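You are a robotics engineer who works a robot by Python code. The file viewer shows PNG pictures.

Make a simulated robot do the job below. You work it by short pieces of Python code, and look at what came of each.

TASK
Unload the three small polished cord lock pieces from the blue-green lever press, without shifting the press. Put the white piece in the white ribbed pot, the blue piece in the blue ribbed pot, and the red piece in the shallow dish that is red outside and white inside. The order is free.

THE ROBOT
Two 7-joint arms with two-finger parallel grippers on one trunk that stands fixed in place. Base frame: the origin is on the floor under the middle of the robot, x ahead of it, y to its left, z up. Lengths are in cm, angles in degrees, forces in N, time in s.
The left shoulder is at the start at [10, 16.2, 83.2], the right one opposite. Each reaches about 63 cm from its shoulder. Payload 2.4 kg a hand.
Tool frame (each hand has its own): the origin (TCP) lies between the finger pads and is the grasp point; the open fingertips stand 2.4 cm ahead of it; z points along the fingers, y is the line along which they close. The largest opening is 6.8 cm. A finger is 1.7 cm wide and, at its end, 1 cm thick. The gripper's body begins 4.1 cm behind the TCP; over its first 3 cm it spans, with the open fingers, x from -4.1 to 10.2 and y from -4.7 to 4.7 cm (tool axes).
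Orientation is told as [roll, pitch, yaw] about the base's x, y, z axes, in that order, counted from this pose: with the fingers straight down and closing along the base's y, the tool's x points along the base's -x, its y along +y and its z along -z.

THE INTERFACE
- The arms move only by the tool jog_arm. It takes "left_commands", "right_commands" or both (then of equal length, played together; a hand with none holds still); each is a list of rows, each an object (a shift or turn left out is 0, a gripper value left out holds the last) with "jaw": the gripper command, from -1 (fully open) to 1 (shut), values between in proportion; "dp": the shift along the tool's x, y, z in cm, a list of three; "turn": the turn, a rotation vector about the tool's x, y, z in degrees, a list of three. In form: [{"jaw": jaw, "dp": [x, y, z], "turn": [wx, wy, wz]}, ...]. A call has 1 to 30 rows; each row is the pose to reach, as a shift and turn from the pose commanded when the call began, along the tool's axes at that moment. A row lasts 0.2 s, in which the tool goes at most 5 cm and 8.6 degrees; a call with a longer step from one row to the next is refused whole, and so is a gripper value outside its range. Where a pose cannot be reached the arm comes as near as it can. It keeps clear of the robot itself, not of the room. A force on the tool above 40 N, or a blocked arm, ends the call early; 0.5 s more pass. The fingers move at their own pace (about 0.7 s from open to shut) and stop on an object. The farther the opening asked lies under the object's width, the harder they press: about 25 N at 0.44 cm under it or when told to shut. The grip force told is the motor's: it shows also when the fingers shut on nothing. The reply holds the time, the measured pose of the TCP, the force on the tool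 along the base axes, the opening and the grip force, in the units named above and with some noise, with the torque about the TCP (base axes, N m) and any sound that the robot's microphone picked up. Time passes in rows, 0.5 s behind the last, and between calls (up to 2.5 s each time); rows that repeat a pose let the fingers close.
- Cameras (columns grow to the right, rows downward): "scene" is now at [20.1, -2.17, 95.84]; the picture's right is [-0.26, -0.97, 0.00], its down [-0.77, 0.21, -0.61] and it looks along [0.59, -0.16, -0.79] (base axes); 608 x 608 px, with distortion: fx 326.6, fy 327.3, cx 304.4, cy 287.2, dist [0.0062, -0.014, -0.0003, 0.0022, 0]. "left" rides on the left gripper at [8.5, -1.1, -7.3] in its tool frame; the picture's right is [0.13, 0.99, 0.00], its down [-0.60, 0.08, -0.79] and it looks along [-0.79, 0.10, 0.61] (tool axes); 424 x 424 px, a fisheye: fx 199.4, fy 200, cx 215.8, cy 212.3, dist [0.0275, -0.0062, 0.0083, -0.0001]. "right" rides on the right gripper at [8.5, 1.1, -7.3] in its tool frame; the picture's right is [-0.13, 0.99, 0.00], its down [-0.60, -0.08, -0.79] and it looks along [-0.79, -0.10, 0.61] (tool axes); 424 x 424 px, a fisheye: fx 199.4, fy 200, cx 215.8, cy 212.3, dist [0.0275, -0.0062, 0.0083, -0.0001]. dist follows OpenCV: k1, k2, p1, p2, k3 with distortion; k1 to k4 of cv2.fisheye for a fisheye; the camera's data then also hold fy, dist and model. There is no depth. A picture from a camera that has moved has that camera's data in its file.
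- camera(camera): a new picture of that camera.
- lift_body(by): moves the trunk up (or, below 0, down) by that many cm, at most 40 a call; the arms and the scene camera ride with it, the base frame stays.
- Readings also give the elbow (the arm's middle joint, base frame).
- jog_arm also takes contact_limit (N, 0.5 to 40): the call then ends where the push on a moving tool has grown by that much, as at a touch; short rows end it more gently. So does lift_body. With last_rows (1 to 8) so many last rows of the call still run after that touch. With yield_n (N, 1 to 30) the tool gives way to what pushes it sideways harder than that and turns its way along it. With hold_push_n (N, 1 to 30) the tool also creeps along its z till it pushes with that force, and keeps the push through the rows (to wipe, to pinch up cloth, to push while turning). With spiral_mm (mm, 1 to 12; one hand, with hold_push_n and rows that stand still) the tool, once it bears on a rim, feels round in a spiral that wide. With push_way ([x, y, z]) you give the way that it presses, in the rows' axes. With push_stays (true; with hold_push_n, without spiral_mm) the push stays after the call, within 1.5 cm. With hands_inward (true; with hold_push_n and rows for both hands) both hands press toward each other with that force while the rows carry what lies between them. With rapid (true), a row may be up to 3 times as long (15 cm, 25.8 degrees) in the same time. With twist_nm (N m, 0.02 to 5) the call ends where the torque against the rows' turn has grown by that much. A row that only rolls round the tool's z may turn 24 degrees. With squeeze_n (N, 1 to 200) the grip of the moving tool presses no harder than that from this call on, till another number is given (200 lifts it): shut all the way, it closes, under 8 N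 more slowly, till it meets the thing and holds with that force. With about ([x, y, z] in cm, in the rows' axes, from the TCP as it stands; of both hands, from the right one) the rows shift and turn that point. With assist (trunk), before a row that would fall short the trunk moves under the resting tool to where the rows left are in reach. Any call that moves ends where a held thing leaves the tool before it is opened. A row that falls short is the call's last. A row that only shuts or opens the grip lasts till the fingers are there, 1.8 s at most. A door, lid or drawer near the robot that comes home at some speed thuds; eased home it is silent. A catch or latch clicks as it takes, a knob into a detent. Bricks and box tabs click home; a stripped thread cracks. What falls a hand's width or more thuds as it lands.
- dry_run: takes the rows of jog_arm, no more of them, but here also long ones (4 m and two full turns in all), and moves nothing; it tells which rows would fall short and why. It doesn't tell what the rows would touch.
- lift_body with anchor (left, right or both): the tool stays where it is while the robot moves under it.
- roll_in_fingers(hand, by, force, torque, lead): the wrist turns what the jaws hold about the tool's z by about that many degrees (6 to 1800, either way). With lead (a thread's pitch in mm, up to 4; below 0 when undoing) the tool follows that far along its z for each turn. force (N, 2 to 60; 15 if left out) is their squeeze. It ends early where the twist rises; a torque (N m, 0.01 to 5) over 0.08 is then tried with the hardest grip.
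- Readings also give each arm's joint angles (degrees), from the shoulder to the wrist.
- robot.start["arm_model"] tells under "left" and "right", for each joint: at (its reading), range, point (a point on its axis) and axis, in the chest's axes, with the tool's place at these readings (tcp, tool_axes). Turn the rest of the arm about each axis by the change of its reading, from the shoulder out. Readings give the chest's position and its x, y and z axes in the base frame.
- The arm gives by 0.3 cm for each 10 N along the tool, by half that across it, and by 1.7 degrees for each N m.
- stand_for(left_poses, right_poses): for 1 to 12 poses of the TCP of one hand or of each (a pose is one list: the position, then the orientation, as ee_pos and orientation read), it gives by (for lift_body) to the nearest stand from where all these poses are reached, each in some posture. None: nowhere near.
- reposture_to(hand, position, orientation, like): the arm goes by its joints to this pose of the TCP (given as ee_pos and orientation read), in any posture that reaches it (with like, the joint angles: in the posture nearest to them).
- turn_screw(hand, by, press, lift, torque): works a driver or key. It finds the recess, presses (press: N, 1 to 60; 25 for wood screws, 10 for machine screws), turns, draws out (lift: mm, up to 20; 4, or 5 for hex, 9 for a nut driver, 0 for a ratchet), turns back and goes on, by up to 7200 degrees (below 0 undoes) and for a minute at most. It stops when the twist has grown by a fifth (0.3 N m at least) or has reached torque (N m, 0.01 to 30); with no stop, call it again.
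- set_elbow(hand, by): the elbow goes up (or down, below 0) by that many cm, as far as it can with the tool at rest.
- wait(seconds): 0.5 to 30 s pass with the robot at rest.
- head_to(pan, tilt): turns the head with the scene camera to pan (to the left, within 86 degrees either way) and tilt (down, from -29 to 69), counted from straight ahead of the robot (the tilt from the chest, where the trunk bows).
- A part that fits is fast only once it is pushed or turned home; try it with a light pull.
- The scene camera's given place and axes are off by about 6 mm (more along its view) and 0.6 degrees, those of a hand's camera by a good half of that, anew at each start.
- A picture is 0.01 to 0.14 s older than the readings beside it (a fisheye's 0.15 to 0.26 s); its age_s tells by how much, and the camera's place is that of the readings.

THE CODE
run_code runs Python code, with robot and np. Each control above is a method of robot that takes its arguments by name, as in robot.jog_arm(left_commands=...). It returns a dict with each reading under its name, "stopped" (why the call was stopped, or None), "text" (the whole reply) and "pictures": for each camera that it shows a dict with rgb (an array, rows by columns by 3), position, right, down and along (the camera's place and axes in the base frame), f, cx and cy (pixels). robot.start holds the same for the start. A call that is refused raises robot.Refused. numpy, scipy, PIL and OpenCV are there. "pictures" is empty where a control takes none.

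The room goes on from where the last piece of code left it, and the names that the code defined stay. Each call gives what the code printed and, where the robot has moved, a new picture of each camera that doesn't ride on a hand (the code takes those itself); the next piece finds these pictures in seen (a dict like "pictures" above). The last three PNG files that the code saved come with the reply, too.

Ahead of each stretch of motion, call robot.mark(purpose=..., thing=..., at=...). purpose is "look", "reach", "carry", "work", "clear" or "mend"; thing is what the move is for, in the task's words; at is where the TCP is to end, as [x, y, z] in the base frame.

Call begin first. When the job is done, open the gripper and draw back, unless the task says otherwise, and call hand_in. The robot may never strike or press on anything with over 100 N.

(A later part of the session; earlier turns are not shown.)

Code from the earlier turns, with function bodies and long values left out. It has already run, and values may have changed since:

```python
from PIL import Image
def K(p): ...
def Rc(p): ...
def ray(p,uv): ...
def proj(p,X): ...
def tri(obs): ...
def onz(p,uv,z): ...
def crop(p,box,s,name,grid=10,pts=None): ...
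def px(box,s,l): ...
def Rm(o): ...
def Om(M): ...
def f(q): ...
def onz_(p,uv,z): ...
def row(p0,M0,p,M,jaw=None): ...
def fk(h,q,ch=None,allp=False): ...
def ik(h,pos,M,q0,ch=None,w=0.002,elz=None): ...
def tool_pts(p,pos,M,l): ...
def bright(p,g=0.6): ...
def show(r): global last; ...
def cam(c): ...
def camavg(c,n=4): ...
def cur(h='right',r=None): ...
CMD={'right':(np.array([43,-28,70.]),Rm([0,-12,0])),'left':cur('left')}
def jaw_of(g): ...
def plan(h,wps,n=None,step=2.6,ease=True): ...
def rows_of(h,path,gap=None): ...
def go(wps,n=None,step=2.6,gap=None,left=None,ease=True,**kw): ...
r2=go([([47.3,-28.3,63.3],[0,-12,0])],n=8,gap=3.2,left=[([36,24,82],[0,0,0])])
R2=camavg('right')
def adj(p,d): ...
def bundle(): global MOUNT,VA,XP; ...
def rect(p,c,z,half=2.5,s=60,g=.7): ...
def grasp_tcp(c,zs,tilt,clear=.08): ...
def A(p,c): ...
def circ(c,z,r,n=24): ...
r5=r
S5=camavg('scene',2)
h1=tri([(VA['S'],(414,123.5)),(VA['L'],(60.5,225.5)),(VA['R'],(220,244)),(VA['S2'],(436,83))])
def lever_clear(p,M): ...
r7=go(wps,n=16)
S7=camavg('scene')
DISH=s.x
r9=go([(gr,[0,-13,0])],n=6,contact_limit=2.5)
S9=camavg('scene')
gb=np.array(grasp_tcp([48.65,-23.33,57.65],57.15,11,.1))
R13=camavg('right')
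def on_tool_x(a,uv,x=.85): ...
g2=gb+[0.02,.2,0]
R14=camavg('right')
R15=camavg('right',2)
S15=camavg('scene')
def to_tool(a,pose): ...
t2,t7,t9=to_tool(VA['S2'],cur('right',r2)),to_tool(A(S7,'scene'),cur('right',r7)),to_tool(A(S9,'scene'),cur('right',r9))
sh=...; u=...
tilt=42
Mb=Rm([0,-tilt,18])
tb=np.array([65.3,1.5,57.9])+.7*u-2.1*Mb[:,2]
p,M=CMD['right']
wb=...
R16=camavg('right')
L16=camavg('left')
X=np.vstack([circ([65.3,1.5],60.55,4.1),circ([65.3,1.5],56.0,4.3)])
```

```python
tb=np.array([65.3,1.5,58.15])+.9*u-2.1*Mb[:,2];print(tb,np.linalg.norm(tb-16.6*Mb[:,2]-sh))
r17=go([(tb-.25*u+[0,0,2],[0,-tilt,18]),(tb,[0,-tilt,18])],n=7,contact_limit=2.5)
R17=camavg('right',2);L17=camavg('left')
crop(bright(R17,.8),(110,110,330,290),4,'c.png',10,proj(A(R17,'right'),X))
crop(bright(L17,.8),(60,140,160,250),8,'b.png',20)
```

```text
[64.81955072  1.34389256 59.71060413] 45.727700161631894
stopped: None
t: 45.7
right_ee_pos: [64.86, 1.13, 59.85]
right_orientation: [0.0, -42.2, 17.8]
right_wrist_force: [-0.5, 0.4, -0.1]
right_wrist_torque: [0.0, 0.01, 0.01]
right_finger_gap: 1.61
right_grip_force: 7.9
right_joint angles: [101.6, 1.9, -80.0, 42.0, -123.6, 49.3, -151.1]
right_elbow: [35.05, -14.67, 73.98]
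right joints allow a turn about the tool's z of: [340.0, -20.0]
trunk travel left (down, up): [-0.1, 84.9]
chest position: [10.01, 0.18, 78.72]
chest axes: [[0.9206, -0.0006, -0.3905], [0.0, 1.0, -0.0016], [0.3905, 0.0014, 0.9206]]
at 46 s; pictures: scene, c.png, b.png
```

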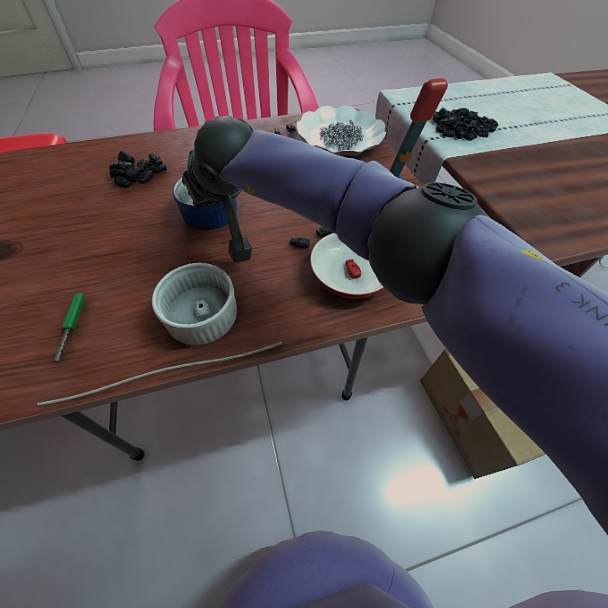

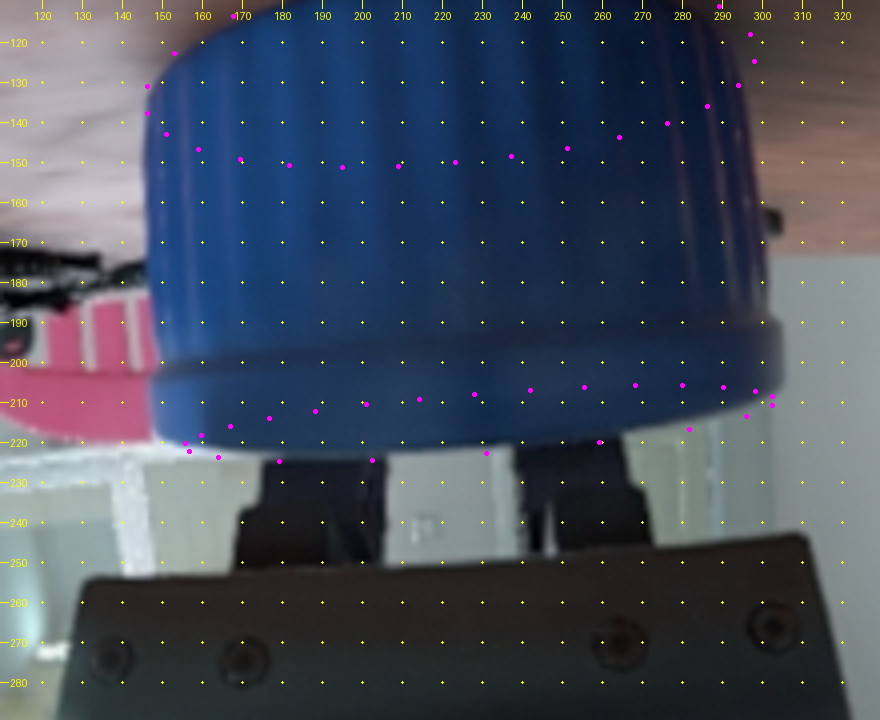

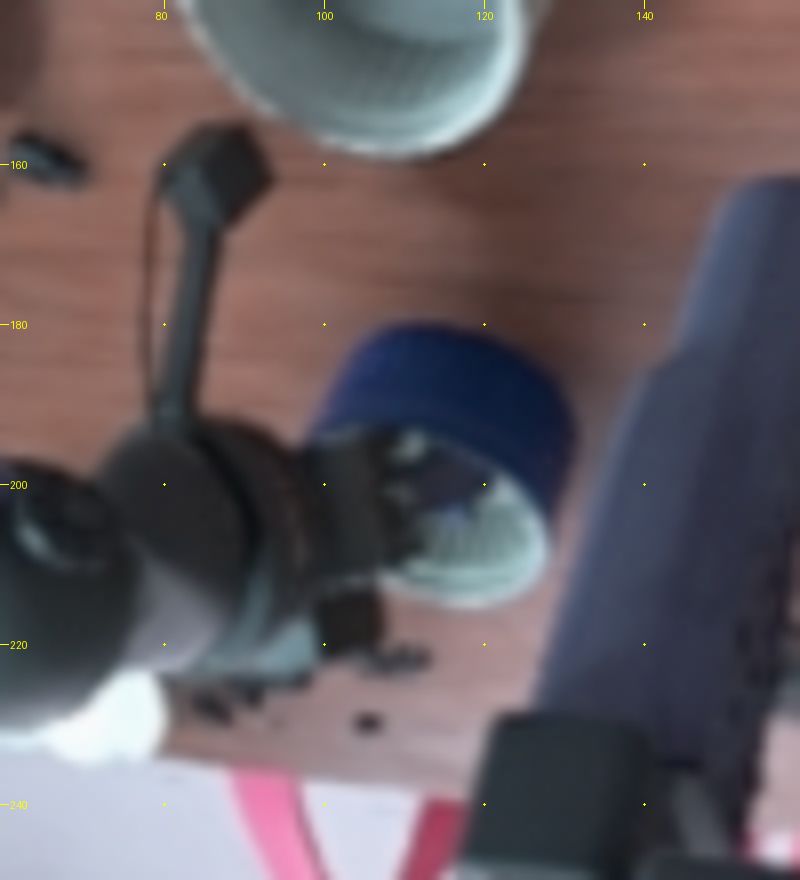

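```python
robot.mark(purpose='clear',thing='blue cord lock piece',at=[50,-6,77])
p,M=CMD['right']
r=go([(p,Om(M))],n=1,gap=2.3)
wps=[(tb-.8*u+[0,0,2.2],[0,-tilt,18]),(tb-2.6*u+[0,0,5.5],[0,-tilt,18]),([50,-6,77],[0,-22,12])]
pa=plan('right',wps,13)
r=go(wps,n=13,gap=lambda i,n:6.8 if i>1 and pa[i-2][0][2]>64.5 else None)
R18=camavg('right');L18=camavg('left');S18=camavg('scene')
Image.fromarray(R18['rgb']).crop((20,30,404,260)).resize((1152,690),Image.BICUBIC).save('c.png')
crop(bright(L18,.8),(0,95,150,225),7,'b.png',0)
```

```text
stopped: None
t: 46.3
right_ee_pos: [64.84, 1.15, 59.8]
right_orientation: [-0.1, -42.1, 18.0]
right_wrist_force: [0.3, -0.2, 0.4]
right_mean force: [0.12, 0.11, -0.27]
right_wrist_torque: [0.02, 0.01, 0.0]
right_finger_gap: 2.28
right_grip_force: 0.2
right_joint angles: [101.6, 1.9, -80.0, 42.0, -123.6, 49.4, -151.1]
right_elbow: [35.05, -14.67, 73.98]
right joints allow a turn about the tool's z of: [340.0, -20.0]
trunk travel left (down, up): [-0.1, 84.9]
chest position: [10.01, 0.19, 78.72]
chest axes: [[0.9206, -0.0006, -0.3905], [0.0, 1.0, -0.0017], [0.3905, 0.0015, 0.9206]]
stopped: None
t: 50.0
right_ee_pos: [49.85, -6.2, 77.08]
right_orientation: [0.2, -22.0, 12.1]
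right_wrist_force: [0.2, 0.5, -0.3]
right_wrist_torque: [0.0, 0.0, -0.02]
right_finger_gap: 6.83
right_grip_force: 0.1
right_joint angles: [123.7, 27.4, -70.2, 90.7, -97.5, 100.5, -130.3]
right_elbow: [33.11, -25.32, 83.3]
right joints allow a turn about the tool's z of: [280.0, -40.0]
trunk travel left (down, up): [-0.1, 84.9]
chest position: [9.98, 0.14, 78.73]
chest axes: [[0.9208, -0.0004, -0.3901], [0.0, 1.0, -0.0011], [0.3901, 0.001, 0.9208]]
at 50 s; pictures: scene, c.png, b.png
```

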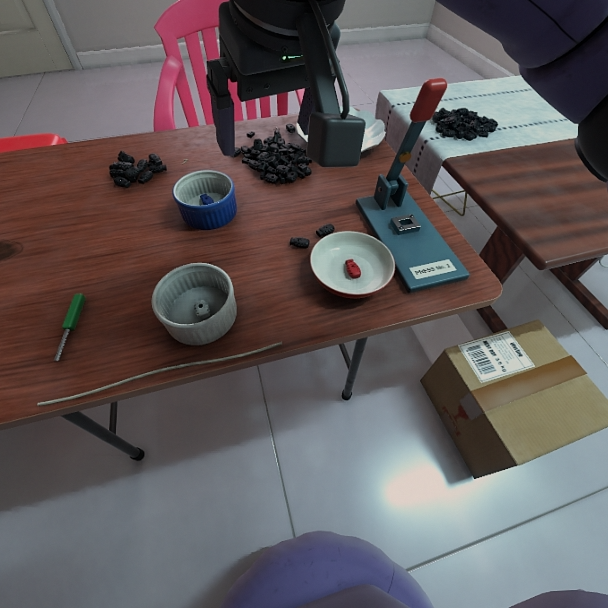

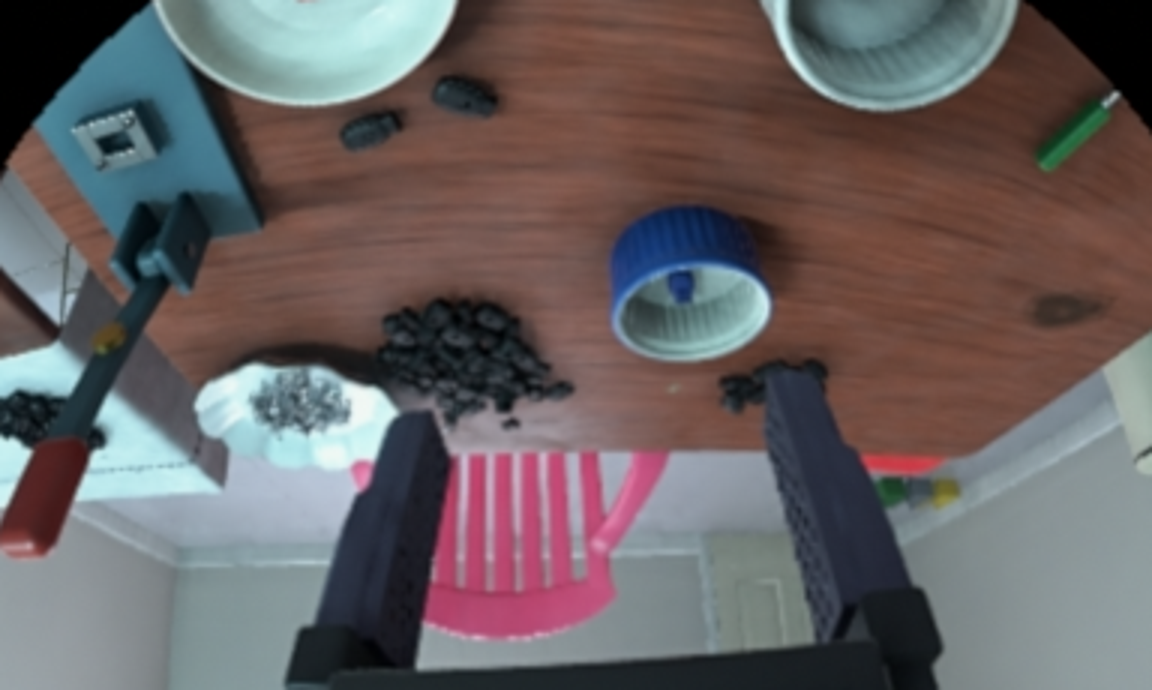

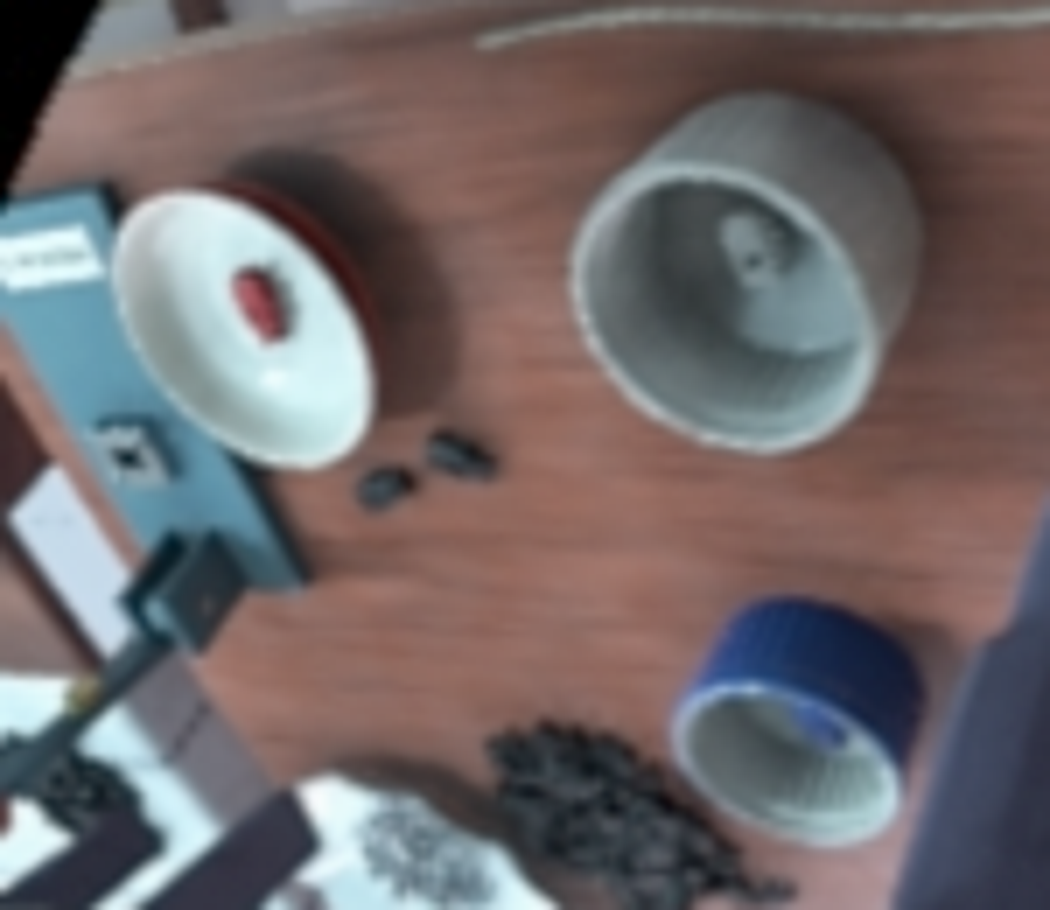

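```python
a=A(S18,'scene')
X=np.array([XP[k] for k in('lab_nl','lab_nr','lab_fl','lab_fr','pl_fl','brass','anv_tr','anv_tl','blk')]+[h1[0]])
crop(bright(S18,.8),(285,70,480,305),5,'a.png',0,proj(a,np.vstack([X,circ(DISH,DISH[2],DISH[3])])))
```

```text
at 50 s; pictures: a.png
```

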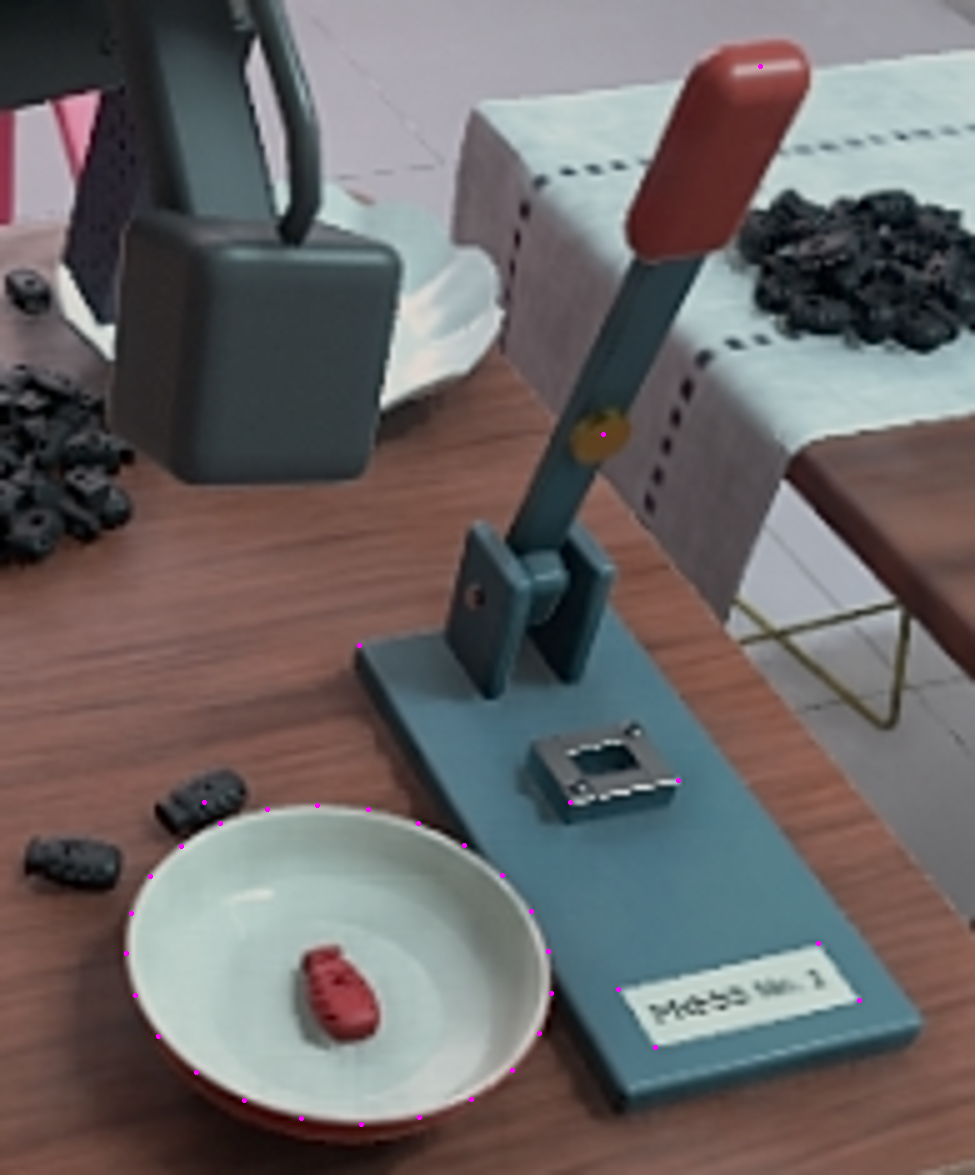

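Request:
hand_in()

```text
Handed in.
```

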